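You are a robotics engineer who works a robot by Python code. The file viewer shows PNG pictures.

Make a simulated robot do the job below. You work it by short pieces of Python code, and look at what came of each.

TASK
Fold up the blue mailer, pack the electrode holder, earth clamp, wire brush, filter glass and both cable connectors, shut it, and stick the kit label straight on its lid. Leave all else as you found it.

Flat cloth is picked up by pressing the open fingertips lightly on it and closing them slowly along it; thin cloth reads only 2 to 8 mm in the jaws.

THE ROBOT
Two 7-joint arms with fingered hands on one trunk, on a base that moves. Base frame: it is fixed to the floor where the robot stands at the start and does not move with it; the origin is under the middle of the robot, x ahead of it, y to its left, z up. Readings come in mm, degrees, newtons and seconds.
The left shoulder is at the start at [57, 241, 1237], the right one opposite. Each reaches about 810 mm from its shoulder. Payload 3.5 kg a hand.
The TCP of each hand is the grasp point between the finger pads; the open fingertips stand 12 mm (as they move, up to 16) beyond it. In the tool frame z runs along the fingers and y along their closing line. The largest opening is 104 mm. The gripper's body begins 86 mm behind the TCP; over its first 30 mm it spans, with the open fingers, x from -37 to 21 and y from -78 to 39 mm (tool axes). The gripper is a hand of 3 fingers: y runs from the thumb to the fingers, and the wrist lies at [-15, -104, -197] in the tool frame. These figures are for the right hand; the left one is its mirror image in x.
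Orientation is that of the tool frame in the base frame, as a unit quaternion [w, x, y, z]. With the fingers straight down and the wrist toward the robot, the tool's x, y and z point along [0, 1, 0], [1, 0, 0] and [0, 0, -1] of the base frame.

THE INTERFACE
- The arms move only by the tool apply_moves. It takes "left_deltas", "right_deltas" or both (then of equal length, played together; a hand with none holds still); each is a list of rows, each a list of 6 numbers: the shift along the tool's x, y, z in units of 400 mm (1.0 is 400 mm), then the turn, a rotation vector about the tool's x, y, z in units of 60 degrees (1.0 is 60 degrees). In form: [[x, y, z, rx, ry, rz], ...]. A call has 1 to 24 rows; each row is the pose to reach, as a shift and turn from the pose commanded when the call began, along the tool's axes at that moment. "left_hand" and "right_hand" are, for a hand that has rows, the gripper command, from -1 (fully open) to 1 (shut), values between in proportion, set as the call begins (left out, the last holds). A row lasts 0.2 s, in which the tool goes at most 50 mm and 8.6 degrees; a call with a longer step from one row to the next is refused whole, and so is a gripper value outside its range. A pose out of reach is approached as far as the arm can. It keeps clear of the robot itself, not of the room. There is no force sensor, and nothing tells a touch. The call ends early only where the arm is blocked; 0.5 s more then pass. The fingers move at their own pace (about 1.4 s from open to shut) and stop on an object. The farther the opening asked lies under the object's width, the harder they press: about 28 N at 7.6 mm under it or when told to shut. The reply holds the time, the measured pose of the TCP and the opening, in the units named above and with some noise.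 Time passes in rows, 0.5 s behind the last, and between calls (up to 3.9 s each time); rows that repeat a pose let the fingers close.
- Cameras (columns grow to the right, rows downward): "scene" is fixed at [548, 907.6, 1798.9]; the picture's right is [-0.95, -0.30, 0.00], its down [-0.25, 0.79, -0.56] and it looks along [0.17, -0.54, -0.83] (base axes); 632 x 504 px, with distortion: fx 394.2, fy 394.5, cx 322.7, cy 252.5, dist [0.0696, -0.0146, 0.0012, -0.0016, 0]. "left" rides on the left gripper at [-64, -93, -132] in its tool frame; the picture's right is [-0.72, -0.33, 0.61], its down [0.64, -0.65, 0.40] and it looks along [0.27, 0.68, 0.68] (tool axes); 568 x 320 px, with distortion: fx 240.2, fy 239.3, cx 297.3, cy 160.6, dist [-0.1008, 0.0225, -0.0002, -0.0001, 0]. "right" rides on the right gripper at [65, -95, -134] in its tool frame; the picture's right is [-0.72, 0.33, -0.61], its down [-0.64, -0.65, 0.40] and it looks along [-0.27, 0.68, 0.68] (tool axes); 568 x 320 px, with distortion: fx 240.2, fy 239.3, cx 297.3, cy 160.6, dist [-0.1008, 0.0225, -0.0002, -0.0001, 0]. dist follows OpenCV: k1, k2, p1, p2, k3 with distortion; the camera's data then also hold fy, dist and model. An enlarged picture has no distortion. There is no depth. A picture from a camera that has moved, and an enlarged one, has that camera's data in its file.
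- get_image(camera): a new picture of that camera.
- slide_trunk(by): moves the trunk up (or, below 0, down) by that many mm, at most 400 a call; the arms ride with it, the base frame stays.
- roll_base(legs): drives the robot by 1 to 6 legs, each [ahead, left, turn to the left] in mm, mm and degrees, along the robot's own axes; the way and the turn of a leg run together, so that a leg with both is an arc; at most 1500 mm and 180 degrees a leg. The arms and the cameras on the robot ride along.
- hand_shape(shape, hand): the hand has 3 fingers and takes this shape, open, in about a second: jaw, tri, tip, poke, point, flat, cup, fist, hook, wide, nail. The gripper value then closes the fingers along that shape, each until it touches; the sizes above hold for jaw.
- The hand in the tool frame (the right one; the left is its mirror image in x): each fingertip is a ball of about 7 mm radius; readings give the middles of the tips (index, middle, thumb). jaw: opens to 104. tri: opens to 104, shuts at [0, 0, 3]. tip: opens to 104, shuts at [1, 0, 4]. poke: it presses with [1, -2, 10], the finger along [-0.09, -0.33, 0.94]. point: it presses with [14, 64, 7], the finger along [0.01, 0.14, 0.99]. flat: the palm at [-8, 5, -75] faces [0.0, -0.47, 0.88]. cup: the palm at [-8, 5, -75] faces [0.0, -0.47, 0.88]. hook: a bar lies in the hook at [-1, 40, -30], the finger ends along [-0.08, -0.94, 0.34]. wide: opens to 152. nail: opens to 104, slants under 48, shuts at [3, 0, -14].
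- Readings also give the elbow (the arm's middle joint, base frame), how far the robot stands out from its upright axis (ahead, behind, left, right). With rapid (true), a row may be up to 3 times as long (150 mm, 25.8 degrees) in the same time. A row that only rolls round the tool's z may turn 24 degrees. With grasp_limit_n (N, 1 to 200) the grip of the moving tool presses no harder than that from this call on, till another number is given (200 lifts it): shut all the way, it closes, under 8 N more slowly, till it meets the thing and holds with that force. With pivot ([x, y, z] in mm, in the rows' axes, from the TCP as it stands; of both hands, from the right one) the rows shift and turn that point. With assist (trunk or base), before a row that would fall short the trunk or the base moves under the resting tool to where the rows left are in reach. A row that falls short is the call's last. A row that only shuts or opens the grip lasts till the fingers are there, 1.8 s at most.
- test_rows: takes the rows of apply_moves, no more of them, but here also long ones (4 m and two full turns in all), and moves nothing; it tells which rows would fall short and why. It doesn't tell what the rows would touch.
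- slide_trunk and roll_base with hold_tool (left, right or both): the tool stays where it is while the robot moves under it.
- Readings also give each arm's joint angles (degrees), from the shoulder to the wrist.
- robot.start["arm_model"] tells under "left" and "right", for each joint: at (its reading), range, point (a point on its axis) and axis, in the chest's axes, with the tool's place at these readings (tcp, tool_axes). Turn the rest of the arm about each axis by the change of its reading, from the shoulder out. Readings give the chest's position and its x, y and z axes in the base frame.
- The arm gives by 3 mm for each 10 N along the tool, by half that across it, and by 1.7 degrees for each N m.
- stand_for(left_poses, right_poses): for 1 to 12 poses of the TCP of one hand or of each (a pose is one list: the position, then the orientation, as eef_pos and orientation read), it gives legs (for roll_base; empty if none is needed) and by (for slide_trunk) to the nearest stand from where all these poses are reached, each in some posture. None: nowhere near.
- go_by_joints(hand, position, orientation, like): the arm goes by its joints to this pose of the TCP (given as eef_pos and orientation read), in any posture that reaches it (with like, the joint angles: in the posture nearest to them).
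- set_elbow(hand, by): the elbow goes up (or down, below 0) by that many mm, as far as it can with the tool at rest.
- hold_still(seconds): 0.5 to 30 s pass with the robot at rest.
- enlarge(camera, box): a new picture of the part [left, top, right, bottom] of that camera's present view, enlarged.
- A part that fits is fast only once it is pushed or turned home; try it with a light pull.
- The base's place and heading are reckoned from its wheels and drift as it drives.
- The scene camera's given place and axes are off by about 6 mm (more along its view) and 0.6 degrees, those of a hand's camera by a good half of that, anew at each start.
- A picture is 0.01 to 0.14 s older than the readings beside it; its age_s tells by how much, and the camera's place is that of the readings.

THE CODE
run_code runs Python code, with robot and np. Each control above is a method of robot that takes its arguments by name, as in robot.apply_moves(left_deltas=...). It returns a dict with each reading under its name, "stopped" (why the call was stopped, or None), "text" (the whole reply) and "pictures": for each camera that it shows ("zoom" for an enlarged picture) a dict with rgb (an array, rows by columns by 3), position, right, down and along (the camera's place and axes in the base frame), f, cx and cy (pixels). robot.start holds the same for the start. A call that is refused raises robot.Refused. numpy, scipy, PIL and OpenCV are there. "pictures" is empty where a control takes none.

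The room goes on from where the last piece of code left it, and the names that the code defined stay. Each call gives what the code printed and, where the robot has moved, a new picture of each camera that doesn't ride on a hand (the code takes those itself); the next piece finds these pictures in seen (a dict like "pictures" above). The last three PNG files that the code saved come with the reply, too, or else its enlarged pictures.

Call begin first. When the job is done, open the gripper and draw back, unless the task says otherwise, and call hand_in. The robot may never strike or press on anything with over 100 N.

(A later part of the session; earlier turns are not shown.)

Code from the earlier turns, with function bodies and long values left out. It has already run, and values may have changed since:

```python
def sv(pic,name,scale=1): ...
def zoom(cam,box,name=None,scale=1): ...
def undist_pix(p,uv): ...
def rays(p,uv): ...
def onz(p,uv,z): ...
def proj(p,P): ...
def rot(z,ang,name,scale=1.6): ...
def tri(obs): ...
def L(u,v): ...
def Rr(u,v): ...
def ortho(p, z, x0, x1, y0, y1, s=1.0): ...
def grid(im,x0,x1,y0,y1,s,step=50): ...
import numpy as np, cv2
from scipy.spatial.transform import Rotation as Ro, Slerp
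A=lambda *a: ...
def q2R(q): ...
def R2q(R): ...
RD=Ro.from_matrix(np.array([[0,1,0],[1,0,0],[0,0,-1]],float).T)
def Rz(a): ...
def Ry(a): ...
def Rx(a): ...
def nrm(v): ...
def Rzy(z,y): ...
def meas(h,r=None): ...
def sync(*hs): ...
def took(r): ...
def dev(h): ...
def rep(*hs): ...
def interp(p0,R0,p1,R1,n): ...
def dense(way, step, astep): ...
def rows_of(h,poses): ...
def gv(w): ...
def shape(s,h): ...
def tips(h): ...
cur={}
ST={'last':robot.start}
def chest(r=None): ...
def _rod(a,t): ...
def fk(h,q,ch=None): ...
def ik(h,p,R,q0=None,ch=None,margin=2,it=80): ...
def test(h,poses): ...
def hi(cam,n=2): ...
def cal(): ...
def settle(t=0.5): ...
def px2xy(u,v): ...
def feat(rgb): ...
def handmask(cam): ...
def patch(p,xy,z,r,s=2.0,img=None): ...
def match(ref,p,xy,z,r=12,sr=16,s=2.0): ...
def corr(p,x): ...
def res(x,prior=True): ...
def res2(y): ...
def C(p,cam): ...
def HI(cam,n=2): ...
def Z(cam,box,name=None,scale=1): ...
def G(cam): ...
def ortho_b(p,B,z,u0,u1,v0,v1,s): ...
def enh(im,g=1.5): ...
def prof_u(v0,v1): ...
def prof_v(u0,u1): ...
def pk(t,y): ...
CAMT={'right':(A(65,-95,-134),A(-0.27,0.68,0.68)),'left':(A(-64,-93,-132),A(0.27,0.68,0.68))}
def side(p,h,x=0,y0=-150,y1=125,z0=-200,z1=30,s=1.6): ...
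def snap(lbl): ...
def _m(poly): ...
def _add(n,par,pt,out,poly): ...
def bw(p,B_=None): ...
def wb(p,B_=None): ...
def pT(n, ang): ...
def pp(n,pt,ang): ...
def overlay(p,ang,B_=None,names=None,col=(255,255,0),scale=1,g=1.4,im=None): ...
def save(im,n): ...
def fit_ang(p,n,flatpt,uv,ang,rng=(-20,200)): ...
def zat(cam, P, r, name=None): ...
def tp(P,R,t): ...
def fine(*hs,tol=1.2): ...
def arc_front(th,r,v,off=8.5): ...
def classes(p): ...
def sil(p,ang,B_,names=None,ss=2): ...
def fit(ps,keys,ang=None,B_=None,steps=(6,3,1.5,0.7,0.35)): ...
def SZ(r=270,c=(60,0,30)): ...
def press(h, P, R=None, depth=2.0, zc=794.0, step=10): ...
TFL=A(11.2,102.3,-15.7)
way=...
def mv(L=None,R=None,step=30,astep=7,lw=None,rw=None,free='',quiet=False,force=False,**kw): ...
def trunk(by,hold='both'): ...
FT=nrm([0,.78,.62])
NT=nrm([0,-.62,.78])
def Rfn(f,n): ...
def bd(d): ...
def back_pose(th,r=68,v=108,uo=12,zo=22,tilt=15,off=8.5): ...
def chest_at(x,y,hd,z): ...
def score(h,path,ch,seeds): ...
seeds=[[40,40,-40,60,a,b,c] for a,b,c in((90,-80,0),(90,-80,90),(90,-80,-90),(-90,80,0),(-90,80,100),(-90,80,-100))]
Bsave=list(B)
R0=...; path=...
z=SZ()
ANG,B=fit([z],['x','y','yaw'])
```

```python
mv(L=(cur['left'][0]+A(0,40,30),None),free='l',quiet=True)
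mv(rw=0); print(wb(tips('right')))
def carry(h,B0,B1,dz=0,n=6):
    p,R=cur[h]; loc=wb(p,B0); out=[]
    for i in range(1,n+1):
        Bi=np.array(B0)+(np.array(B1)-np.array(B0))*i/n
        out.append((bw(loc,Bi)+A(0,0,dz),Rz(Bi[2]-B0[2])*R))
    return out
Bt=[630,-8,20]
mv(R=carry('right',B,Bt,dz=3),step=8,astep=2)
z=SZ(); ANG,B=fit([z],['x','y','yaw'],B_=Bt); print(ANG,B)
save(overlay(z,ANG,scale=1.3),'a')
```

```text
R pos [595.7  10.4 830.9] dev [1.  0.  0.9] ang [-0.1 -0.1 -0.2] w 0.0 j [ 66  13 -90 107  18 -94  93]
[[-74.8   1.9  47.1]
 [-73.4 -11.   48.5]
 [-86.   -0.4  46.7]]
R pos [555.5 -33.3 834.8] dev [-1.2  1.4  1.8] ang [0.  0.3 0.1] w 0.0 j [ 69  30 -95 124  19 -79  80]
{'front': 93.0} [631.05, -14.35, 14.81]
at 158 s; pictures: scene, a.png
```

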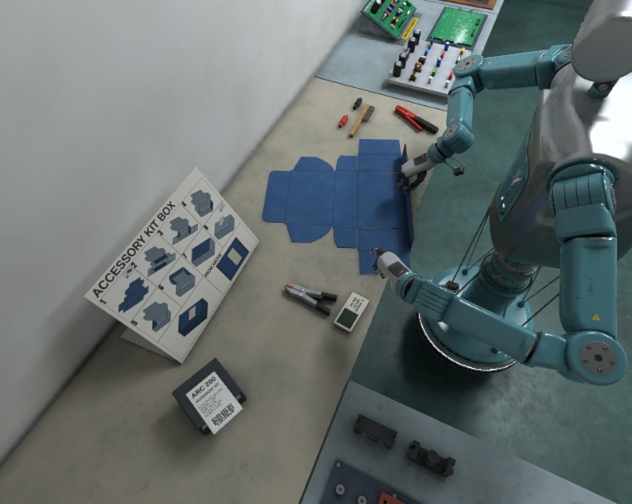

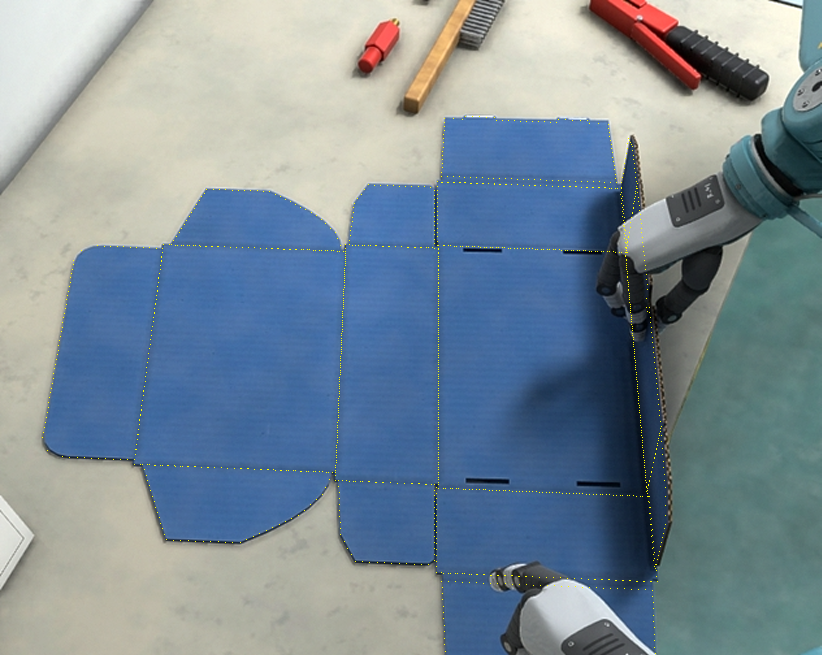

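```python
mv(R=(None,Rz(6)*cur['right'][1]),astep=2,quiet=True)
trunk(-45)
mv(R=(cur['right'][0]+A(5,2,80),cur['right'][1]),step=8)
z=SZ(); sv(z,'a',1.3)
sv(HI('left'),'b')
```

```text
L pos [561.8 370.5 927.7] dev [ 0.5  0.  -0.3] ang [0.2 0.1 0. ] w 0.0 j [-31  64  44 121 104 -50 -38]
R pos [556.4 -34.2 834.4] dev [-0.3  0.5  1.4] ang [ 0.  0. -0.] w 0.0 j [ 76  32 -92 131  26 -80  75]
chest [208.7, -1.0, 1146.6] pitch 10.4
R pos [561.4 -30.9 913.9] dev [-0.3  1.8  0.9] ang [-0.1  0.3 -0.1] w 0.0 j [ 85  31 -84 134  41 -87  74]
at 164 s; pictures: scene, a.png, b.png
```

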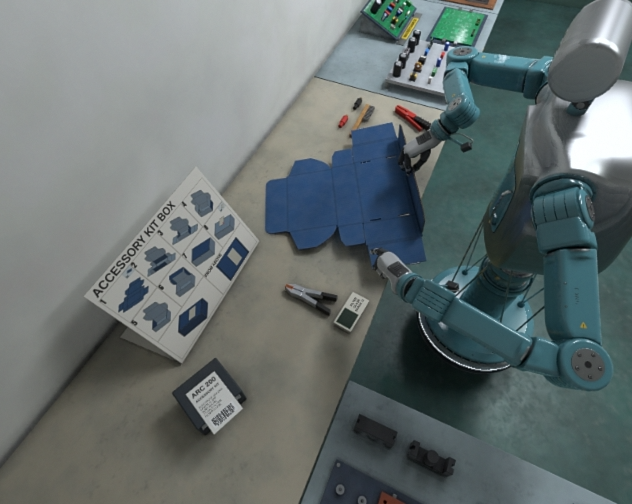

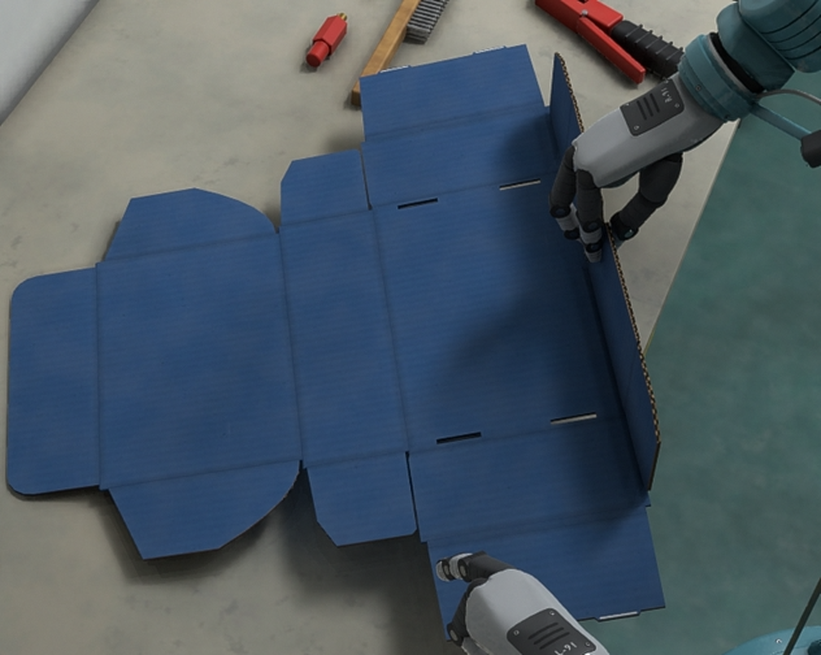

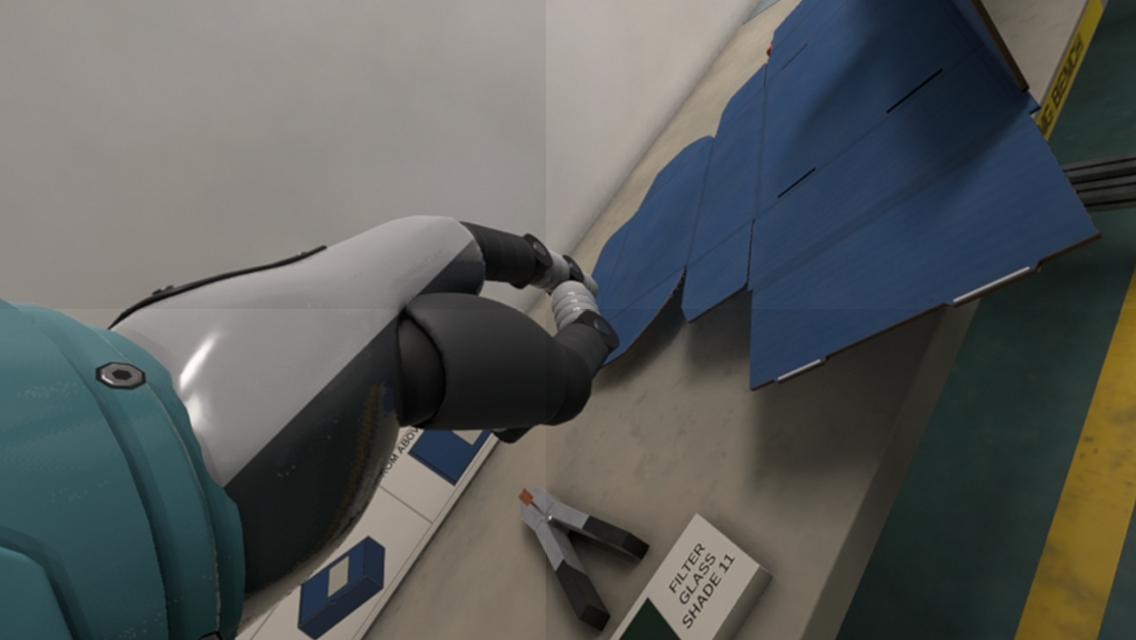

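```python
pl=HI('left')
print(tri([(z,A(339,545)/1.3),(pl,(689,322))]))
print(tri([(z,A(446,640)/1.3),(pl,(751,390))]))
print(tri([(z,A(665,607)/1.3),(pl,(1101,236))]))
print(tri([(z,A(302,461)/1.3),(pl,(686,268))]))
print(tri([(z,A(409,452)/1.3),(pl,(754,220))]))
print(onz(z,A(8,480)/1.3,783),onz(z,A(14,287)/1.3,783))
```

```text
(array([687. , 239.4, 823.4]), [0.6, 0.6])
(array([591.9, 302.1, 834.3]), [0.3, 0.3])
(array([453.5, 248.4, 862.9]), [0.5, 0.5])
(array([736.3, 169.2, 818.6]), [0.9, 0.9])
(array([658.4, 148.1, 834.8]), [0.6, 0.6])
[[958.6 229.9 783. ]] [[1033.3   34.5  783. ]]
at 164 s; pictures: 460_zoom.png, 461_zoom.png, 462_zoom.png
```

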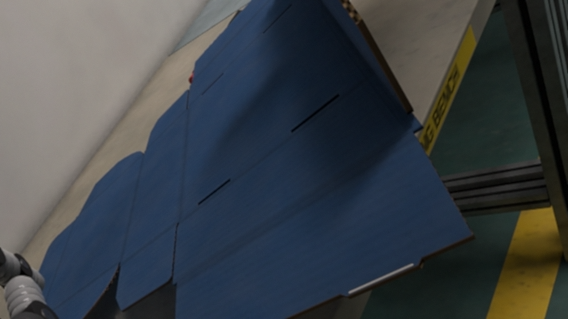

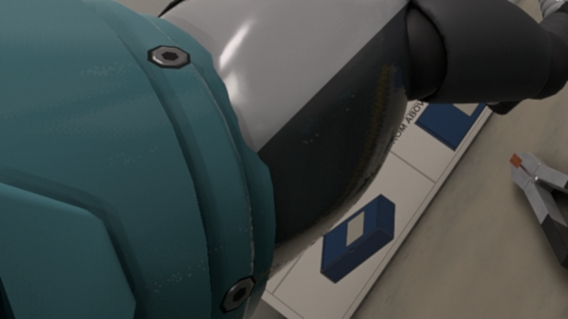

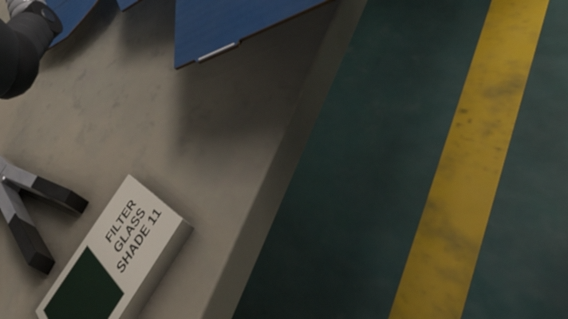

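```python
B=[631,-3,21.2]
shape('flat','left'); sync('left')
R0=back_pose(0,uo=15,zo=20)[1]
P1=tp(bw((175,270,150)),R0,TFL)
print(P1[0],np.degrees((R0*cur['left'][1].inv()).as_rotvec()))
q=np.array(ST['last']['left_joint angles'])
for p,R in dense({'left':[P1]},40,20)['left']:
    q,e=ik('left',p,R,q); P,M,pts,_=fk('left',q); print(q.round(),round(e,1),'wrist',pts[5].round(),'tip',(p+R.apply(TFL)).round(),'cam',(p+R.apply(CAMT['left'][0])).round())
print(test('left',dense({'left':[P1]},40,20)['left'])[:400])
```

```text
[ 703.2  354.1 1025. ] [-74.  139.8  50.2]
[-29.  76.  40. 113. 113. -52. -23.] 0.0 wrist [ 491.  500. 1097.] tip [670. 333. 971.] cam [ 461.  409. 1061.]
[-29.  90.  33. 102. 129. -54. -17.] 0.0 wrist [ 537.  514. 1107.] tip [694. 344. 960.] cam [ 508.  416. 1093.]
[-35. 103.  30.  89. 150. -58. -15.] 0.0 wrist [ 579.  531. 1107.] tip [711. 352. 946.] cam [ 559.  429. 1113.]
[-48. 111.  36.  76. 162. -68.  -8.] 0.0 wrist [ 615.  547. 1099.] tip [720. 356. 931.] cam [ 609.  446. 1123.]
[-64. 114.  54.  65. 162. -78.   8.] 5.2 wrist [ 639.  558. 1088.] tip [723. 355. 918.] cam [ 655.  466. 1120.]
[-64. 113.  56.  65. 162. -80.  26.] 29.3 wrist [ 640.  558. 1095.] tip [719. 350. 910.] cam [ 694.  485. 1107.]
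[-64. 112.  58.  67. 162. -80.  46.] 51.7 wrist [ 634.  558. 1101.] tip [712. 340. 909.] cam [ 724.  502. 1086.]
[-64. 109.  61.  71. 162. -78.  66.] 71.1 wrist [ 624.  556. 1106.] tip [704. 327. 915.] cam [ 742.  514. 1060.]
[-64. 105.  64.  77. 162. -73.  87.] 86.4 wrist [ 611.  549. 1112.] tip [697. 312. 930.] cam [ 749.  521. 1033.]
every row is in reach
left fingertips at the last pose, as now bent (base frame): [[719.0, 325.0, 932.0], [697.0, 311.0, 936.0], [744.0, 369.0, 952.0]]
at 164 s; pictures: scene
```

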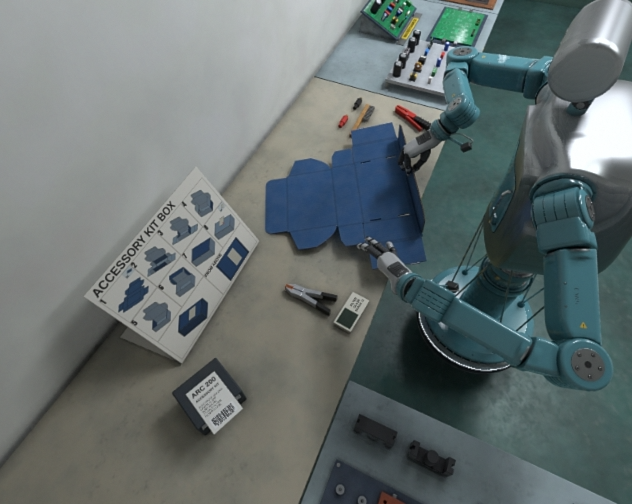

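```python
mv(L=P1,free='l')
mv(L=tp(bw((178,245,40)),R0,TFL),step=15,free='l'); print(wb(tips('left')),ST['last']['left_fingertips'],ST['last']['left_elbow'])
sv(zat('scene',bw((150,280,30)),200),'a',1.3); sv(HI('left'),'b')
```

```text
L pos [ 703.9  353.6 1025.9] dev [ 0.7 -0.5  0.9] ang [0.1 0.2 0.3] w 0.0 j [  60   47  -22   43  132 -105   91]
Traceback (most recent call last):
  File "code43", line 2, in <module>
    mv(L=tp(bw((178,245,40)),R0,TFL),step=15,free='l'); print(wb(tips('left')),ST['last']['left_fingertips'],ST['last']['left_elbow'])
    ~~^^^^^^^^^^^^^^^^^^^^^^^^^^^^^^^^^^^^^^^^^^^^^^^^
RuntimeError: NOT MOVED (8 rows): left hand would fall short: row 7, 8 (row 7: the arm is stretched; short by 14.0 mm and 0.0 degrees; the last pose is in reach with the trunk moved by -100.0 mm; with assist the robot looks for a place from which the rows are in reach)
at 170 s; pictures: scene
```

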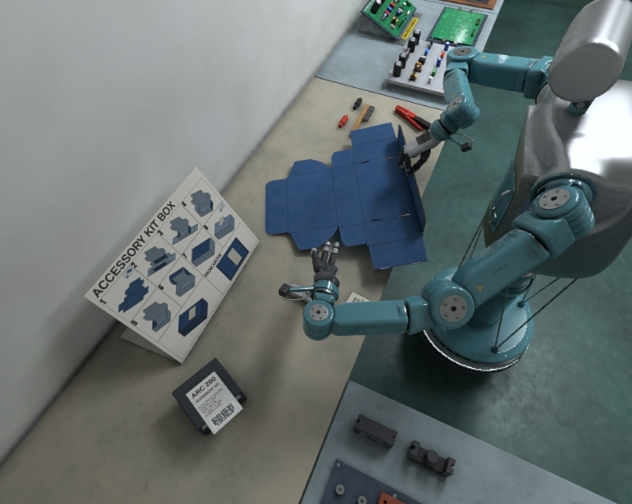

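```python
trunk(-60); sync('left')
mv(L=tp(bw((172,245,40)),R0,TFL),step=15,free='l'); print(wb(tips('left')),ST['last']['left_fingertips'],ST['last']['left_elbow'])
sv(zat('scene',bw((150,280,30)),200),'a',1.3); sv(HI('left'),'b')
```

```text
L pos [ 704.   353.9 1025.6] dev [ 0.1  0.3 -0.3] ang [ 0.1 -0.2 -0.1] w 0.0 j [ 60  55 -20  58 140 -99 101]
R pos [561.5 -30.8 914.4] dev [-0.2  1.9  1.4] ang [-0.1  0.3 -0.1] w 0.0 j [ 94  28 -75 139  52 -96  76]
chest [233.5, -0.6, 1086.7] pitch 14.1
L pos [710.2 328.2 915. ] dev [ 0.7 -1.5  0. ] ang [-0.2 -0.2  0. ] w 0.0 j [ 53  47 -22  50 134 -99  86]
[[196.1 246.4  43.8]
 [172.4 243.3  34.9]
 [235.5 278.9  61.7]] [[-10.9, 94.2, -21.9], [11.2, 106.5, -18.9], [-40.6, 56.8, -47.5]] [408.1, 452.1, 929.8]
at 174 s; pictures: scene, a.png, b.png
```

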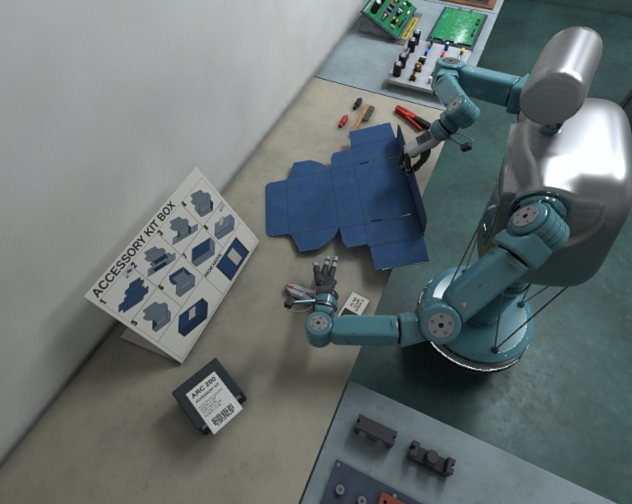

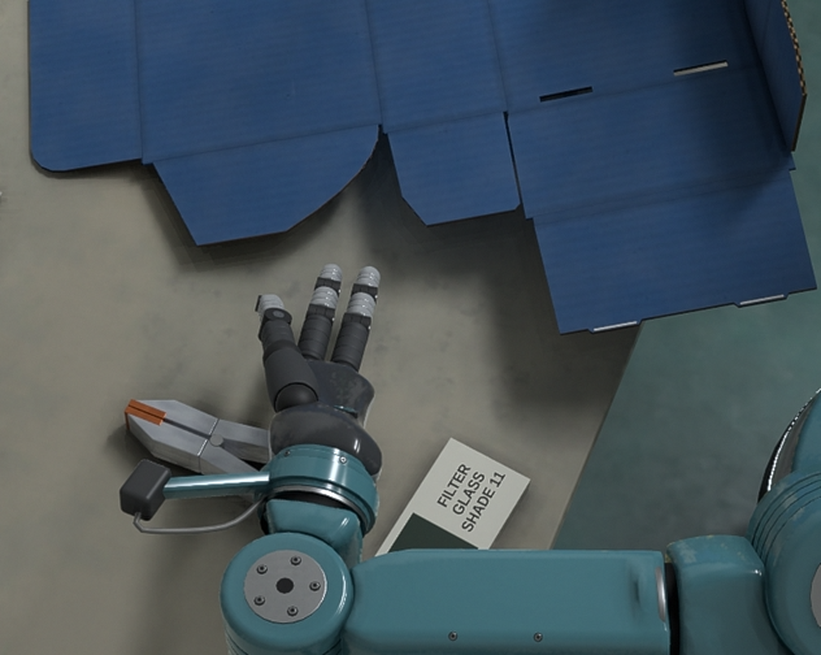

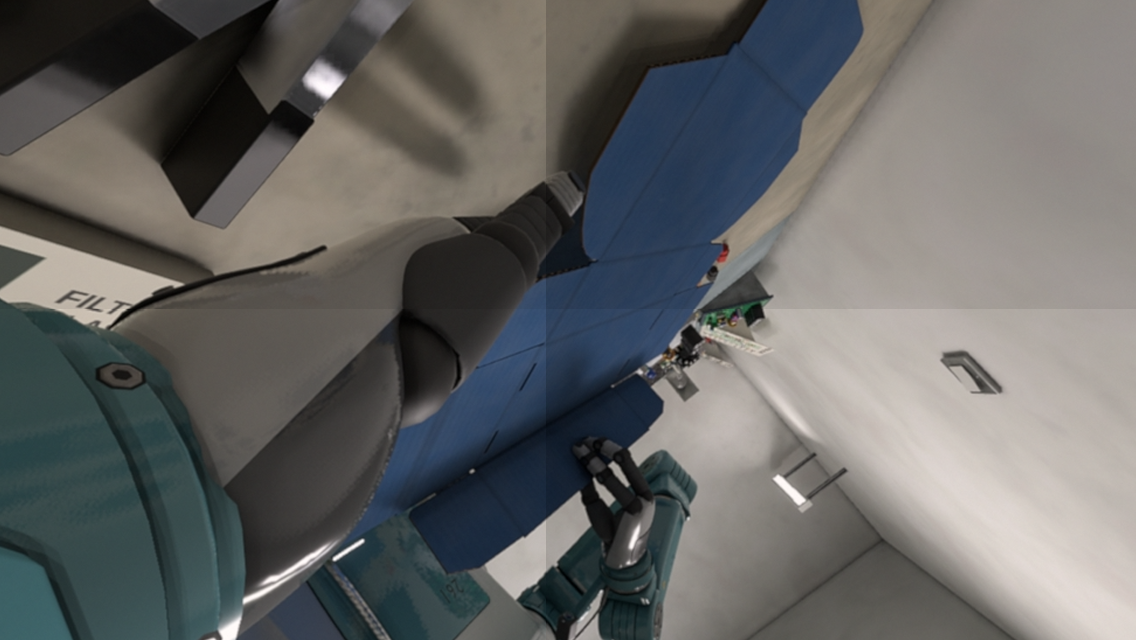

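```python
def pad_R(roll,uo,zo):
    t=np.radians(roll); b=A(np.tan(np.radians(uo)),1,np.tan(np.radians(zo)))
    return Rfn(bd(-b),bd(A(-np.sin(t),0,np.cos(t))))
R0=pad_R(-24,12,18)
for nm,t in zip(('idx','mid','thumb','cam','ring','wrist'),[(-10.9,94.2,-21.9),(11.2,106.5,-18.9),(-40.6,56.8,-47.5),(-64,-93,-132),(10,-62,-141),(15,-104,-197)]):
    print(nm,wb(tp(bw((165,225,20)),R0,TFL)[0]+R0.apply(t)))
mv(L=tp(bw((168,235,24)),R0,TFL),step=10); fine('left'); print(wb(tips('left')))
sv(HI('left'),'b'); sv(zat('scene',bw((150,280,30)),200),'a',1.3)
```

```text
idx [187.2 233.1  14.3]
mid [162.9 225.6  15.2]
thumb [224.4 272.2  18.7]
cam [289.2 419.5  84. ]
ring [208.5 416.   85.7]
wrist [211.  485.8  92.9]
L pos [736.6 331.5 887.6] dev [-0.4  0.8  1.4] ang [0.1 0.2 0.1] w 0.0 j [ 46  49 -21  57 138 -86 110]
[[190.5 245.7  18.2]
 [166.1 238.2  19.1]
 [227.6 284.9  22.8]]
at 176 s; pictures: scene, b.png, a.png
```

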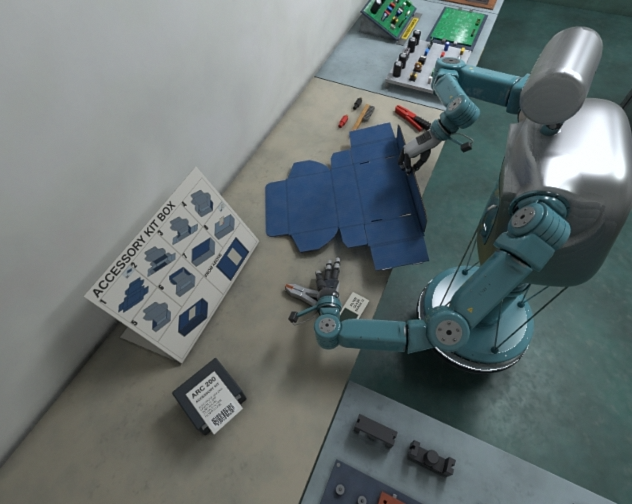

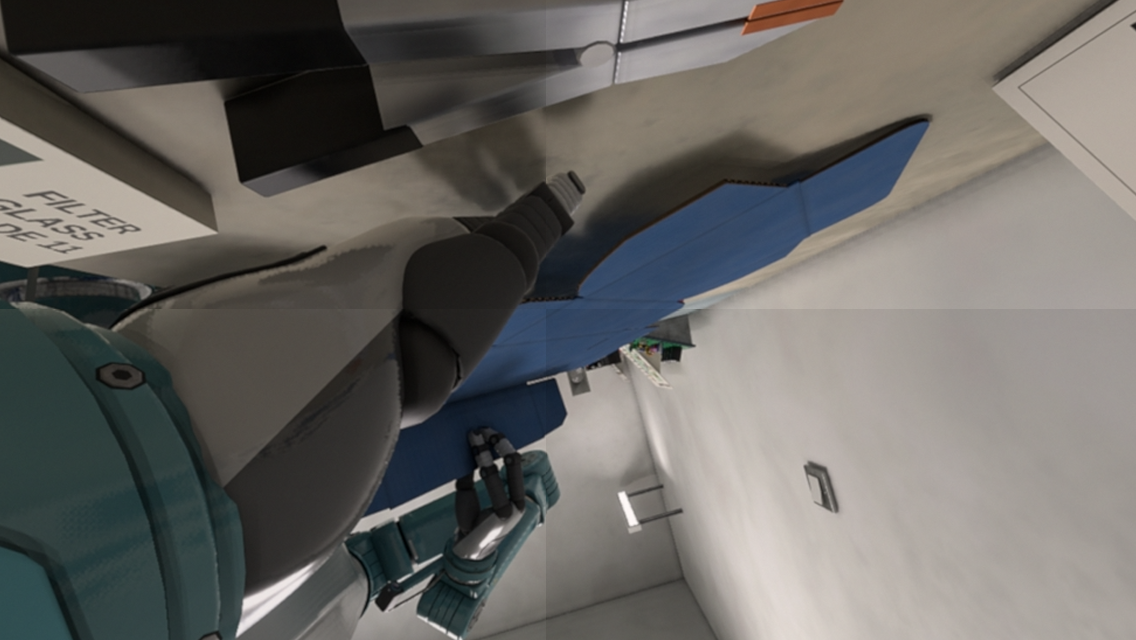

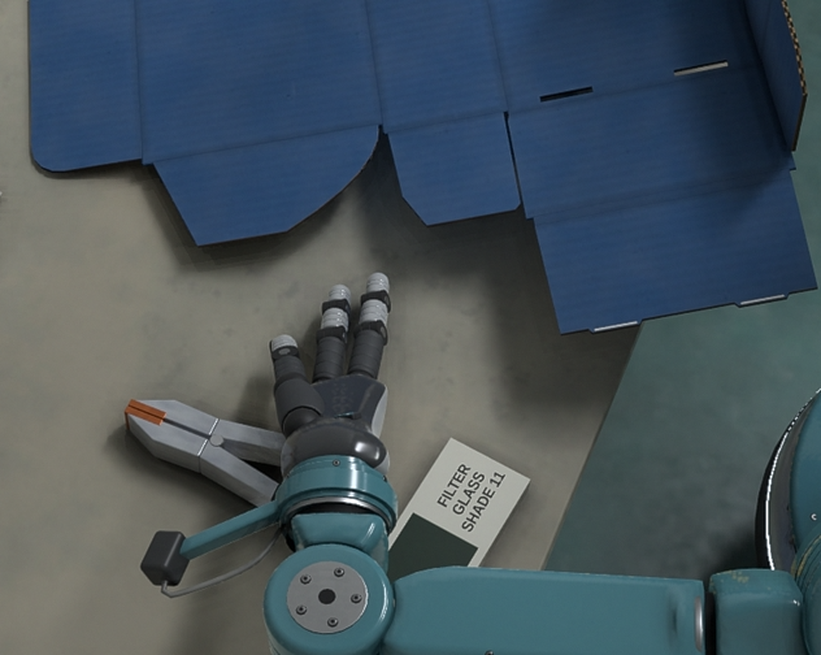

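```python
mv(L=[tp(bw(p),R0,TFL) for p in ((160,200,20),(150,150,20),(143,104,22))],step=10); print(wb(tips('left')))
sv(HI('left'),'b'); sv(zat('scene',bw((130,120,30)),240),'a',1.3)
```

```text
L pos [760.8 201.2 882.7] dev [-0.2  1.7 -1.5] ang [0.2 0.1 0. ] w 0.0 j [ 45  42 -27  75 132 -66 117]
[[165.6 114.1  14.6]
 [141.4 108.   14.9]
 [202.4 153.5  19.5]]
at 179 s; pictures: scene, b.png, a.png
```

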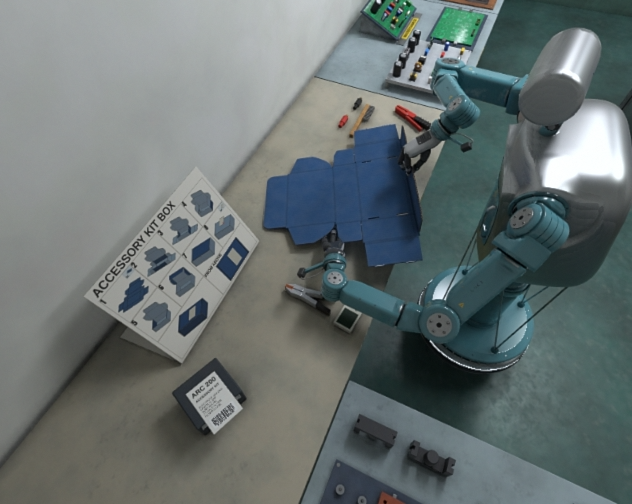

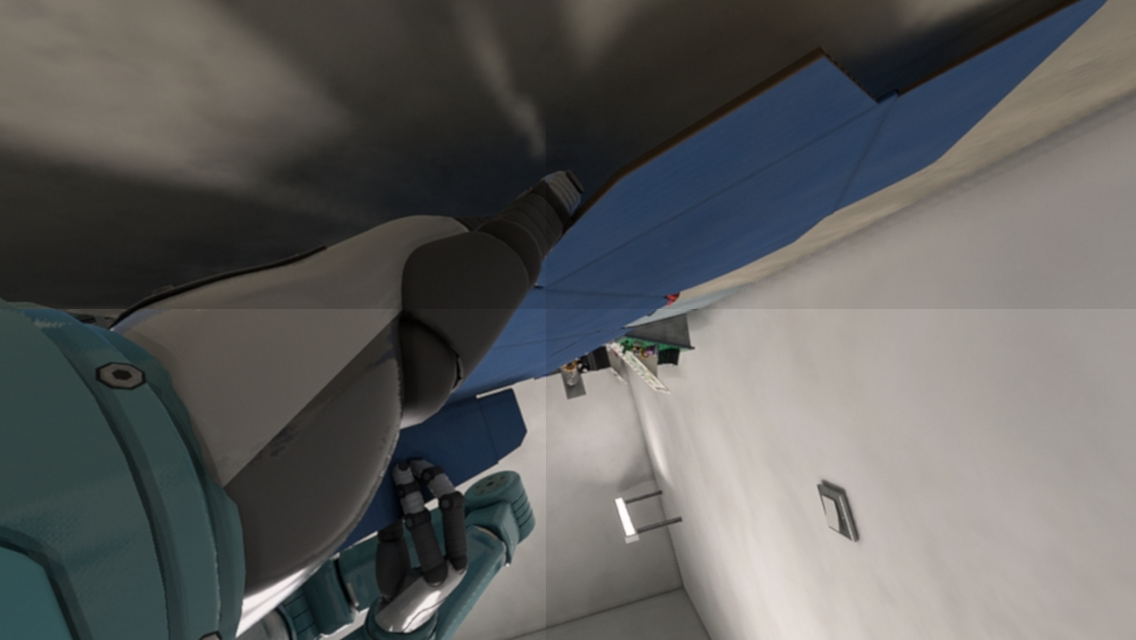

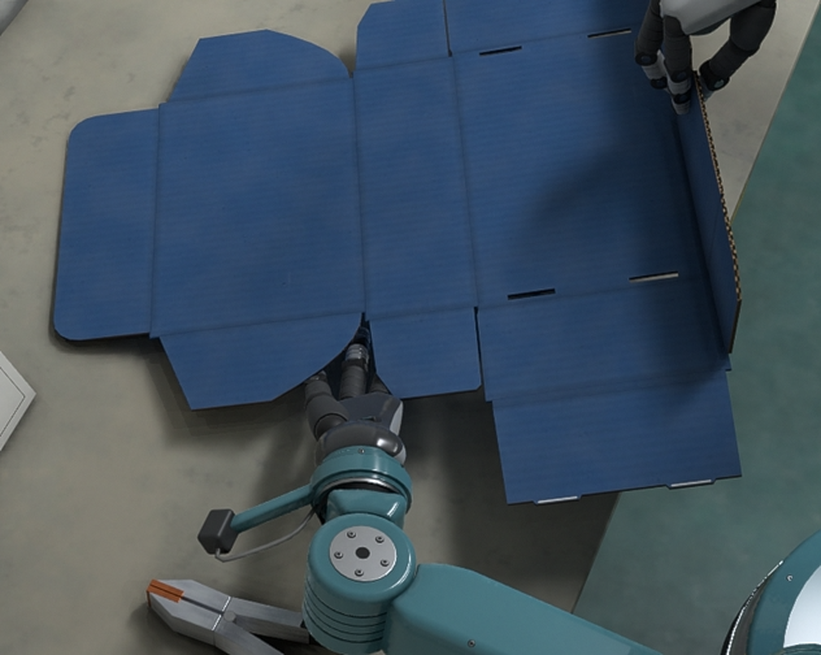

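```python
R1=pad_R(0,20,14)
mv(L=tp(bw((142,98,42)),R1,TFL),step=6,astep=4); print(wb(tips('left')))
mv(R=(cur['right'][0]+A(0,0,-82),None),step=8)
sv(HI('left'),'b'); z=zat('scene',bw((100,40,30)),280); sv(z,'a',1.3)
```

```text
L pos [736.7 191.  911.9] dev [-1.4 -0.1 -0.1] ang [-0.2 -0.1 -0.4] w 0.0 j [ 54  33 -25  58 132 -88  89]
[[164.6  99.8  44.6]
 [140.4  99.   36.7]
 [206.2 130.1  57.7]]
R pos [561.8 -30.2 831.3] dev [0.1 2.5 0.3] ang [-0.  -0.2 -0. ] w 0.0 j [ 85  30 -86 138  34 -90  77]
at 184 s; pictures: scene, b.png, a.png
```

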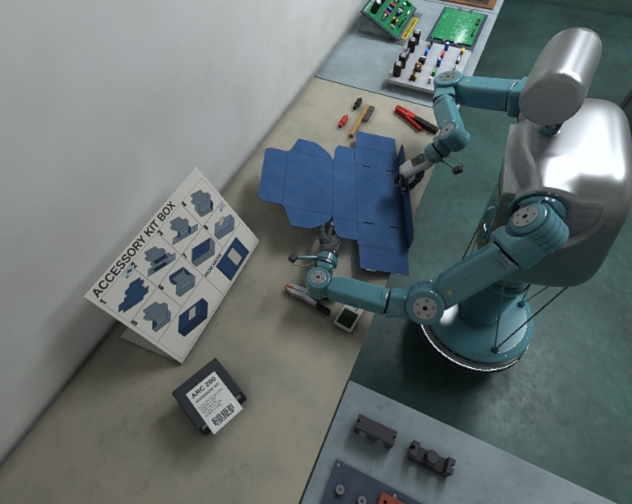

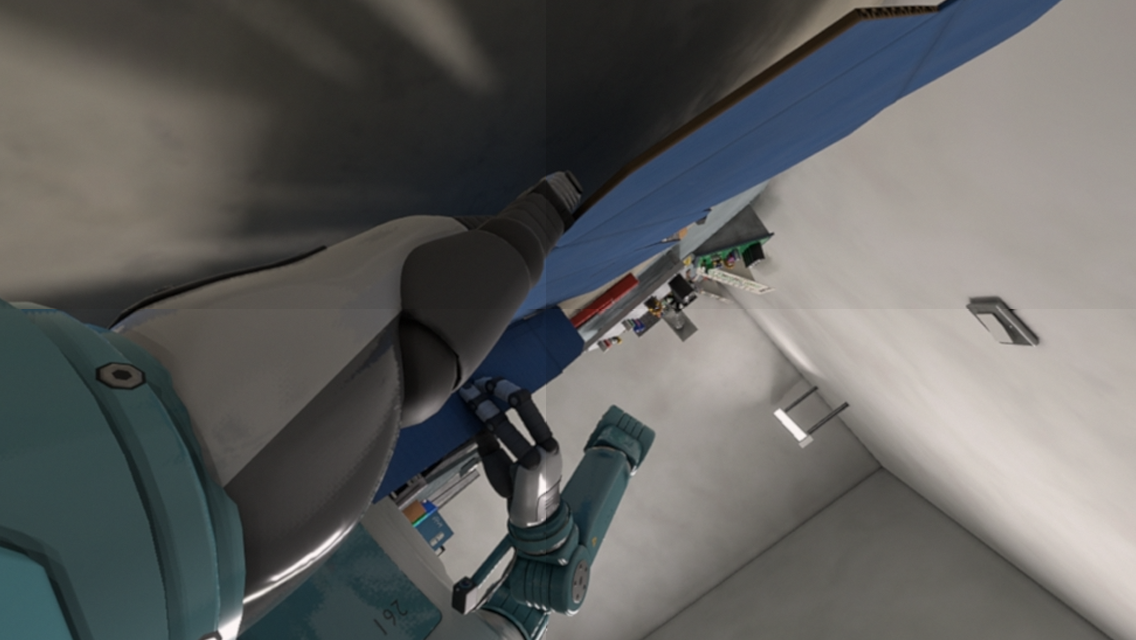

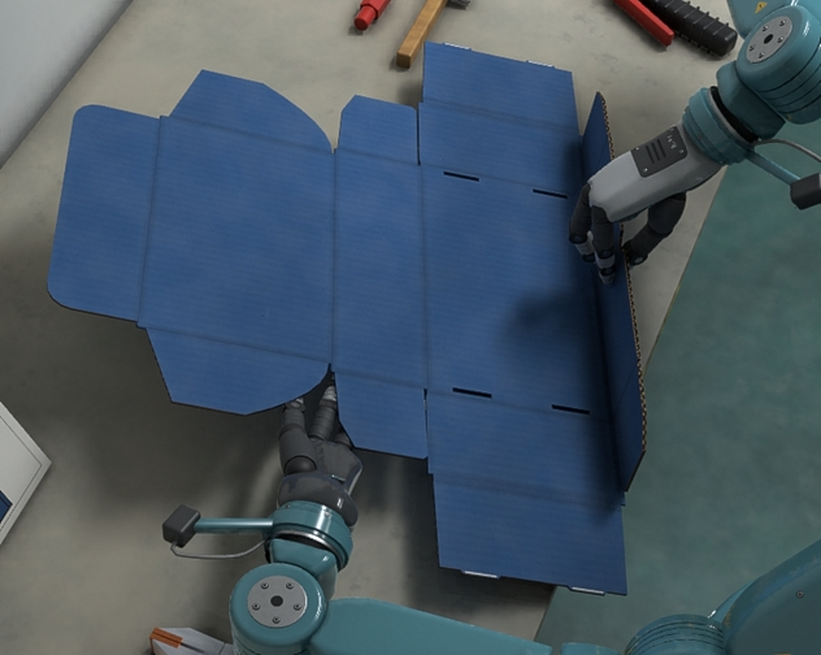

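```python
mv(rw=45,quiet=True)
mv(R=(cur['right'][0]+A(8,0,85),None),step=15,free='r')
B=[632,-6,18]
RR=Rz(B[2]+72)*RD
mv(R=(bw((-25,0,125)),RR),free='r')
shape('wide','right'); mv(rw=104,quiet=True); settle(0.5); sync('right')
z=zat('scene',bw((100,40,30)),280); sv(z,'a',1.3); pr=HI('right'); sv(pr,'b')
```

```text
R pos [567.9 -30.7 917.5] dev [-1.8  2.   1.5] ang [-0.3 -0.2  0.1] w 44.3 j [ 95  28 -74 137  52 -95  75]
R pos [610.1 -13.1 904.9] dev [ 1.9  0.6 -0.1] ang [0.2 0.2 0. ] w 44.3 j [ 92  30 -70 106  94 -70 -17]
at 193 s; pictures: scene, a.png, b.png
```

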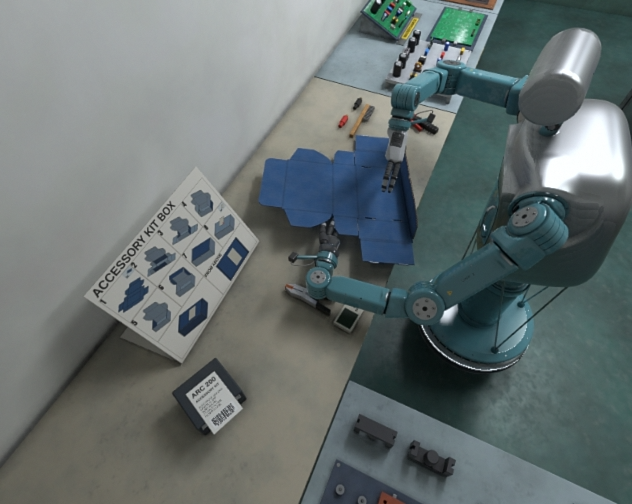

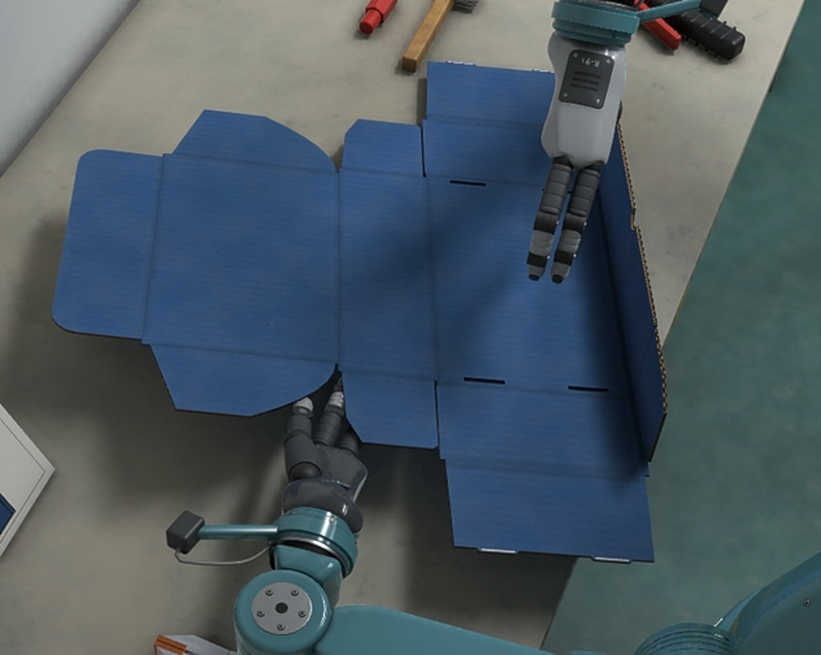

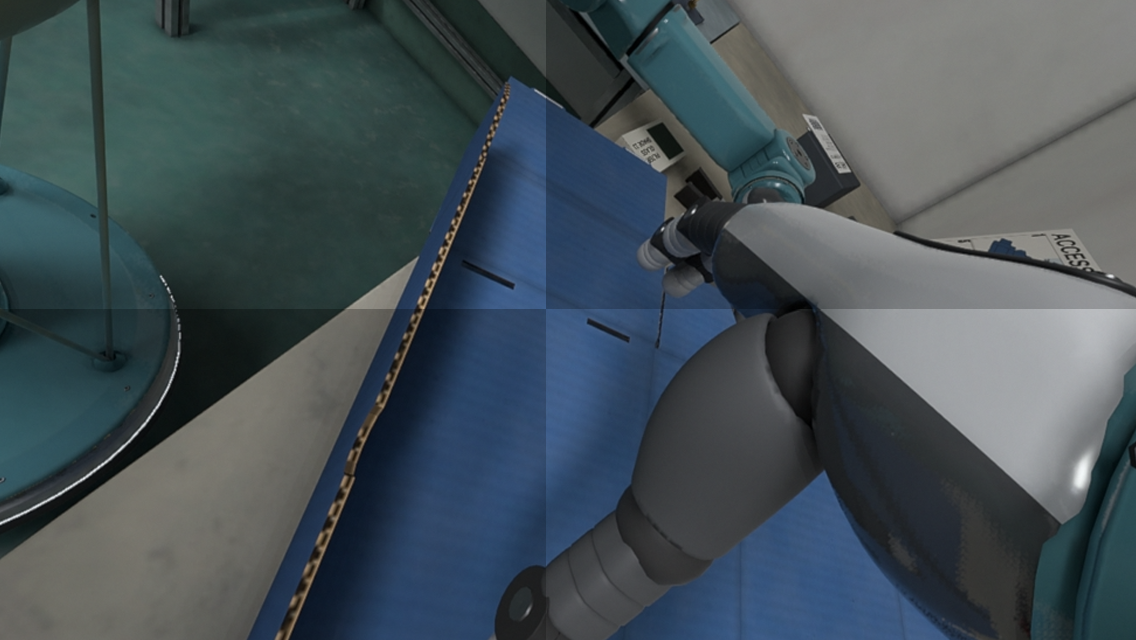

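```python
a=tri([(z,A(588,389)/1.3),(pr,(489,275))]); b=tri([(z,A(484,381)/1.3),(pr,(608,331))]); print(a,b)
d=b[0]-a[0]; yaw=np.degrees(np.arctan2(d[1],d[0])); c=(a[0]+b[0])/2-Rz(yaw).apply([0,126,0]); print(yaw,c)
B=[c[0],c[1],yaw]
RR=Rz(B[2]+76)*RD
mv(R=(bw((-22,0,45)),RR),step=12,free='r')
mv(R=(bw((-22,0,5)),RR),step=6); print(wb(tips('right')))
mv(R=(bw((-22,0,-11)),RR),step=4); print(wb(tips('right')),wb(tips('left')))
z=zat('scene',bw((100,40,30)),280); ANG,B=fit([z],['back','lid','x','y','yaw','dl','bl'],{'front':93,'back':35,'lid':-10}); print(ANG,B)
save(overlay(z,ANG,scale=1.3),'a')
```

```text
(array([560.3,  90.8, 817.8]), [0.6, 0.6]) (array([642.8, 114.8, 825.4]), [0.3, 0.3])
16.2265013175328 [636.8 -18.2 821.6]
R pos [613.  -25.3 825.6] dev [-2.6 -1.   0.6] ang [ 0.1  0.1 -0.3] w 152.1 j [ 84  32 -75 104  90 -64 -26]
R pos [619.6 -23.1 787.9] dev [4.  1.2 2.9] ang [ 1.  -0.3  0.2] w 152.1 j [ 80  31 -76 102  87 -60 -30]
[[ -4.9  80.9  24.8]
 [ 12.8  78.6  24. ]
 [-38.1 -81.7  21.1]]
R pos [620.8 -23.  779.2] dev [ 5.2  1.3 10.2] ang [ 2.3 -0.8  0.2] w 152.1 j [ 78  32 -76 101  87 -59 -32]
[[ -3.9  80.4  17.8]
 [ 13.8  78.   17.2]
 [-37.5 -81.6  12. ]] [[156.1 133.8  38.3]
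 [132.8 131.7  28.7]
 [194.2 165.9  58.9]]
{'front': 93.0, 'back': 33.2, 'lid': -8.2, 'dl': -5.7, 'bl': 0.0} [648.75, -24.2, 15.57]
at 199 s; pictures: scene, a.png
```

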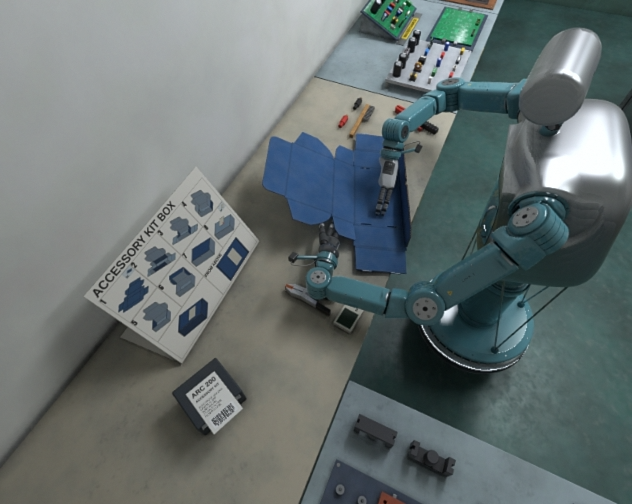

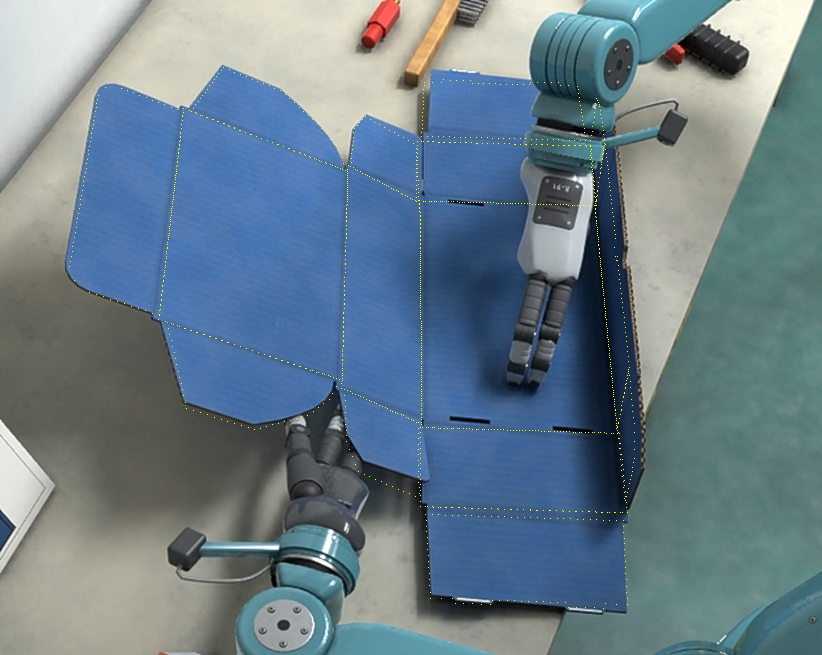

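```python
print(wb(tips('left')))
R2=pad_R(0,26,14)
t0=wb(cur['left'][0]+cur['left'][1].apply(TFL)); print(t0)
mv(L=tp(bw(t0+[8,0,-8]),cur['left'][1],TFL),step=5); rep('right')
mv(L=tp(bw((143,98,32)),R2,TFL),step=6,astep=3); print(wb(tips('left')))
Rp=Ro.from_rotvec(np.radians(-2.0)*cur['right'][1].apply([1,0,0]))
print(wb(cur['right'][0]+(Rp*cur['right'][1]).apply([0,84,-14])),wb(cur['right'][0]+cur['right'][1].apply([0,84,-14])))
rep('right'); print(wb(tips('right')))
z=zat('scene',bw((100,40,30)),280); ANG,B=fit([z],['back','lid','x','y','yaw','dl','bl']); print(ANG,B)
save(overlay(z,ANG,scale=1.3),'a')
```

```text
[[144.6 144.6  38.3]
 [121.3 142.2  28.7]
 [182.4 177.1  58.9]]
[120.3 136.6  42. ]
L pos [743.2 195.1 901. ] dev [-2.6  1.9 -3. ] ang [ 0.7 -0.2 -0.4] w 96.0 j [ 56  32 -26  52 131 -91  86]
R pos [620.1 -20.9 778.2] dev [4.5 3.4 9.2] ang [ 2.2 -0.8  0.2] w 152.1 j [ 78  31 -76 101  87 -59 -32]
Traceback (most recent call last):
  File "code50", line 5, in <module>
    mv(L=tp(bw((143,98,32)),R2,TFL),step=6,astep=3); print(wb(tips('left')))
    ~~^^^^^^^^^^^^^^^^^^^^^^^^^^^^^^^^^^^^^^^^^^^^^
RuntimeError: NOT MOVED (9 rows): left hand would fall short: row 6, 7, 8, 9 (row 6: the arm is stretched; short by 4.0 mm and 1.0 degrees; the last pose is in reach with the trunk moved by -100.0 mm; with assist the robot looks for a place from which the rows are in reach)
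at 201 s; pictures: scene
```

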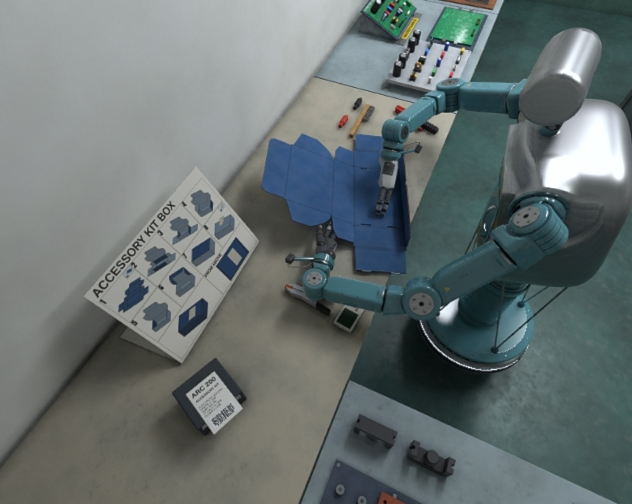

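```python
trunk(-50); print(ST['last']['left_elbow'],ST['last']['right_elbow'])
R2=pad_R(0,22,14)
mv(L=tp(bw((143,98,32)),R2,TFL),step=6,astep=3); print(wb(tips('left')))
rep('right'); print(wb(tips('right')))
z=zat('scene',bw((100,40,30)),280); ANG,B=fit([z],['back','lid','x','y','yaw','dl','bl']); print(ANG,B)
save(overlay(z,ANG,scale=1.3),'a')
```

```text
L pos [743.1 193.6 903.7] dev [-2.7  0.4 -0.3] ang [ 0.6 -0.4 -0.3] w 96.0 j [ 56  38 -25  69 135 -84  96]
R pos [620.2 -20.8 777.9] dev [4.6 3.5 8.9] ang [ 1.9 -0.9  0.2] w 152.0 j [ 86  33 -74 108  88 -62 -24]
chest [252.9, -0.2, 1035.1] pitch 17.5
[444.2, 416.2, 855.6] [522.7, -384.4, 936.4]
L pos [775.2 160.4 902.2] dev [-1.9  2.   0.4] ang [ 0.4 -0.3  0.1] w 96.0 j [ 70  27 -31  46 131 -96  90]
[[168.1 103.1  30.8]
 [141.9 100.5  31.2]
 [210.6 131.1  48.8]]
R pos [620.7 -22.2 776.4] dev [5.1 2.1 7.4] ang [ 1.3 -0.5 -0.5] w 151.5 j [ 86  33 -74 108  87 -63 -23]
[[-13.5  90.2  13.6]
 [  3.9  85.4  10.2]
 [-47.5 -70.9   9.6]]
{'front': 93.0, 'back': 36.0, 'lid': -6.3, 'dl': 1.7, 'bl': -1.1} [646.2, -19.5, 13.35]
at 204 s; pictures: scene, a.png
```

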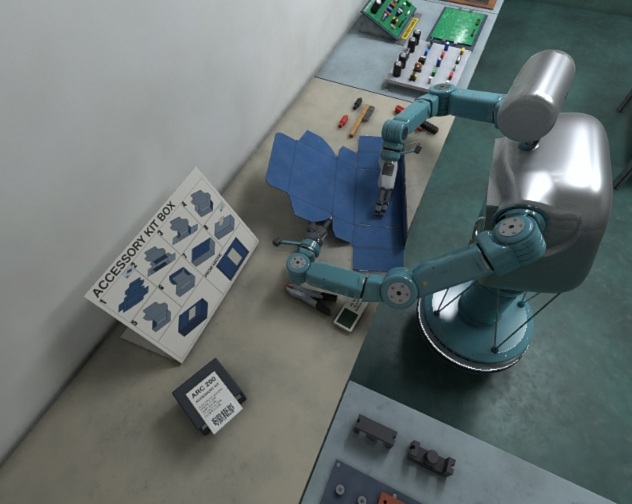

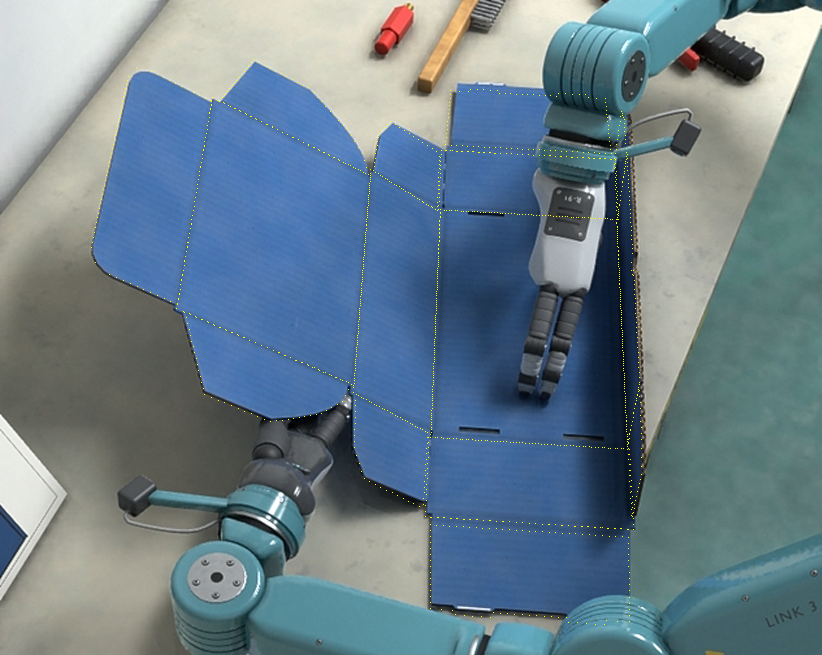

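```python
def back_pose(th,r=68,v=100,al=0.36,be=0.25,lag=20,off=8.5):
    t=np.radians(th); e=A(np.cos(t),0,np.sin(t)); n=A(-np.sin(t),0,np.cos(t))
    P=A(81.4,v,1.5)+r*e-off*n; b=A(0,1,0)+al*e-be*n; t2=np.radians(th-lag)
    return tp(bw(P),Rfn(bd(-b),bd(A(-np.sin(t2),0,np.cos(t2)))),TFL)
mv(R=(cur['right'][0]+A(0,0,-5),Rp*cur['right'][1]),step=3)
way=[back_pose(45,al=0.46,be=0.13,lag=32),back_pose(55,al=0.40,be=0.2,lag=28),back_pose(65,lag=24),back_pose(80)]
mv(L=way,step=7,astep=4); print(wb(tips('left')),ST['last']['left_elbow']); rep('right'); print(wb(tips('right')))
z=zat('scene',bw((60,20,80)),280); ANG,B=fit([z],['back','lid','x','y','yaw'],{**ANG,'back':78,'front':86}); print(ANG,B)
save(overlay(z,ANG,scale=1.3),'a')
```

```text
Traceback (most recent call last):
  File "code52", line 5, in <module>
    mv(R=(cur['right'][0]+A(0,0,-5),Rp*cur['right'][1]),step=3)
                                    ^^
NameError: name 'Rp' is not defined
at 204 s; pictures: none, as the robot has not moved
```

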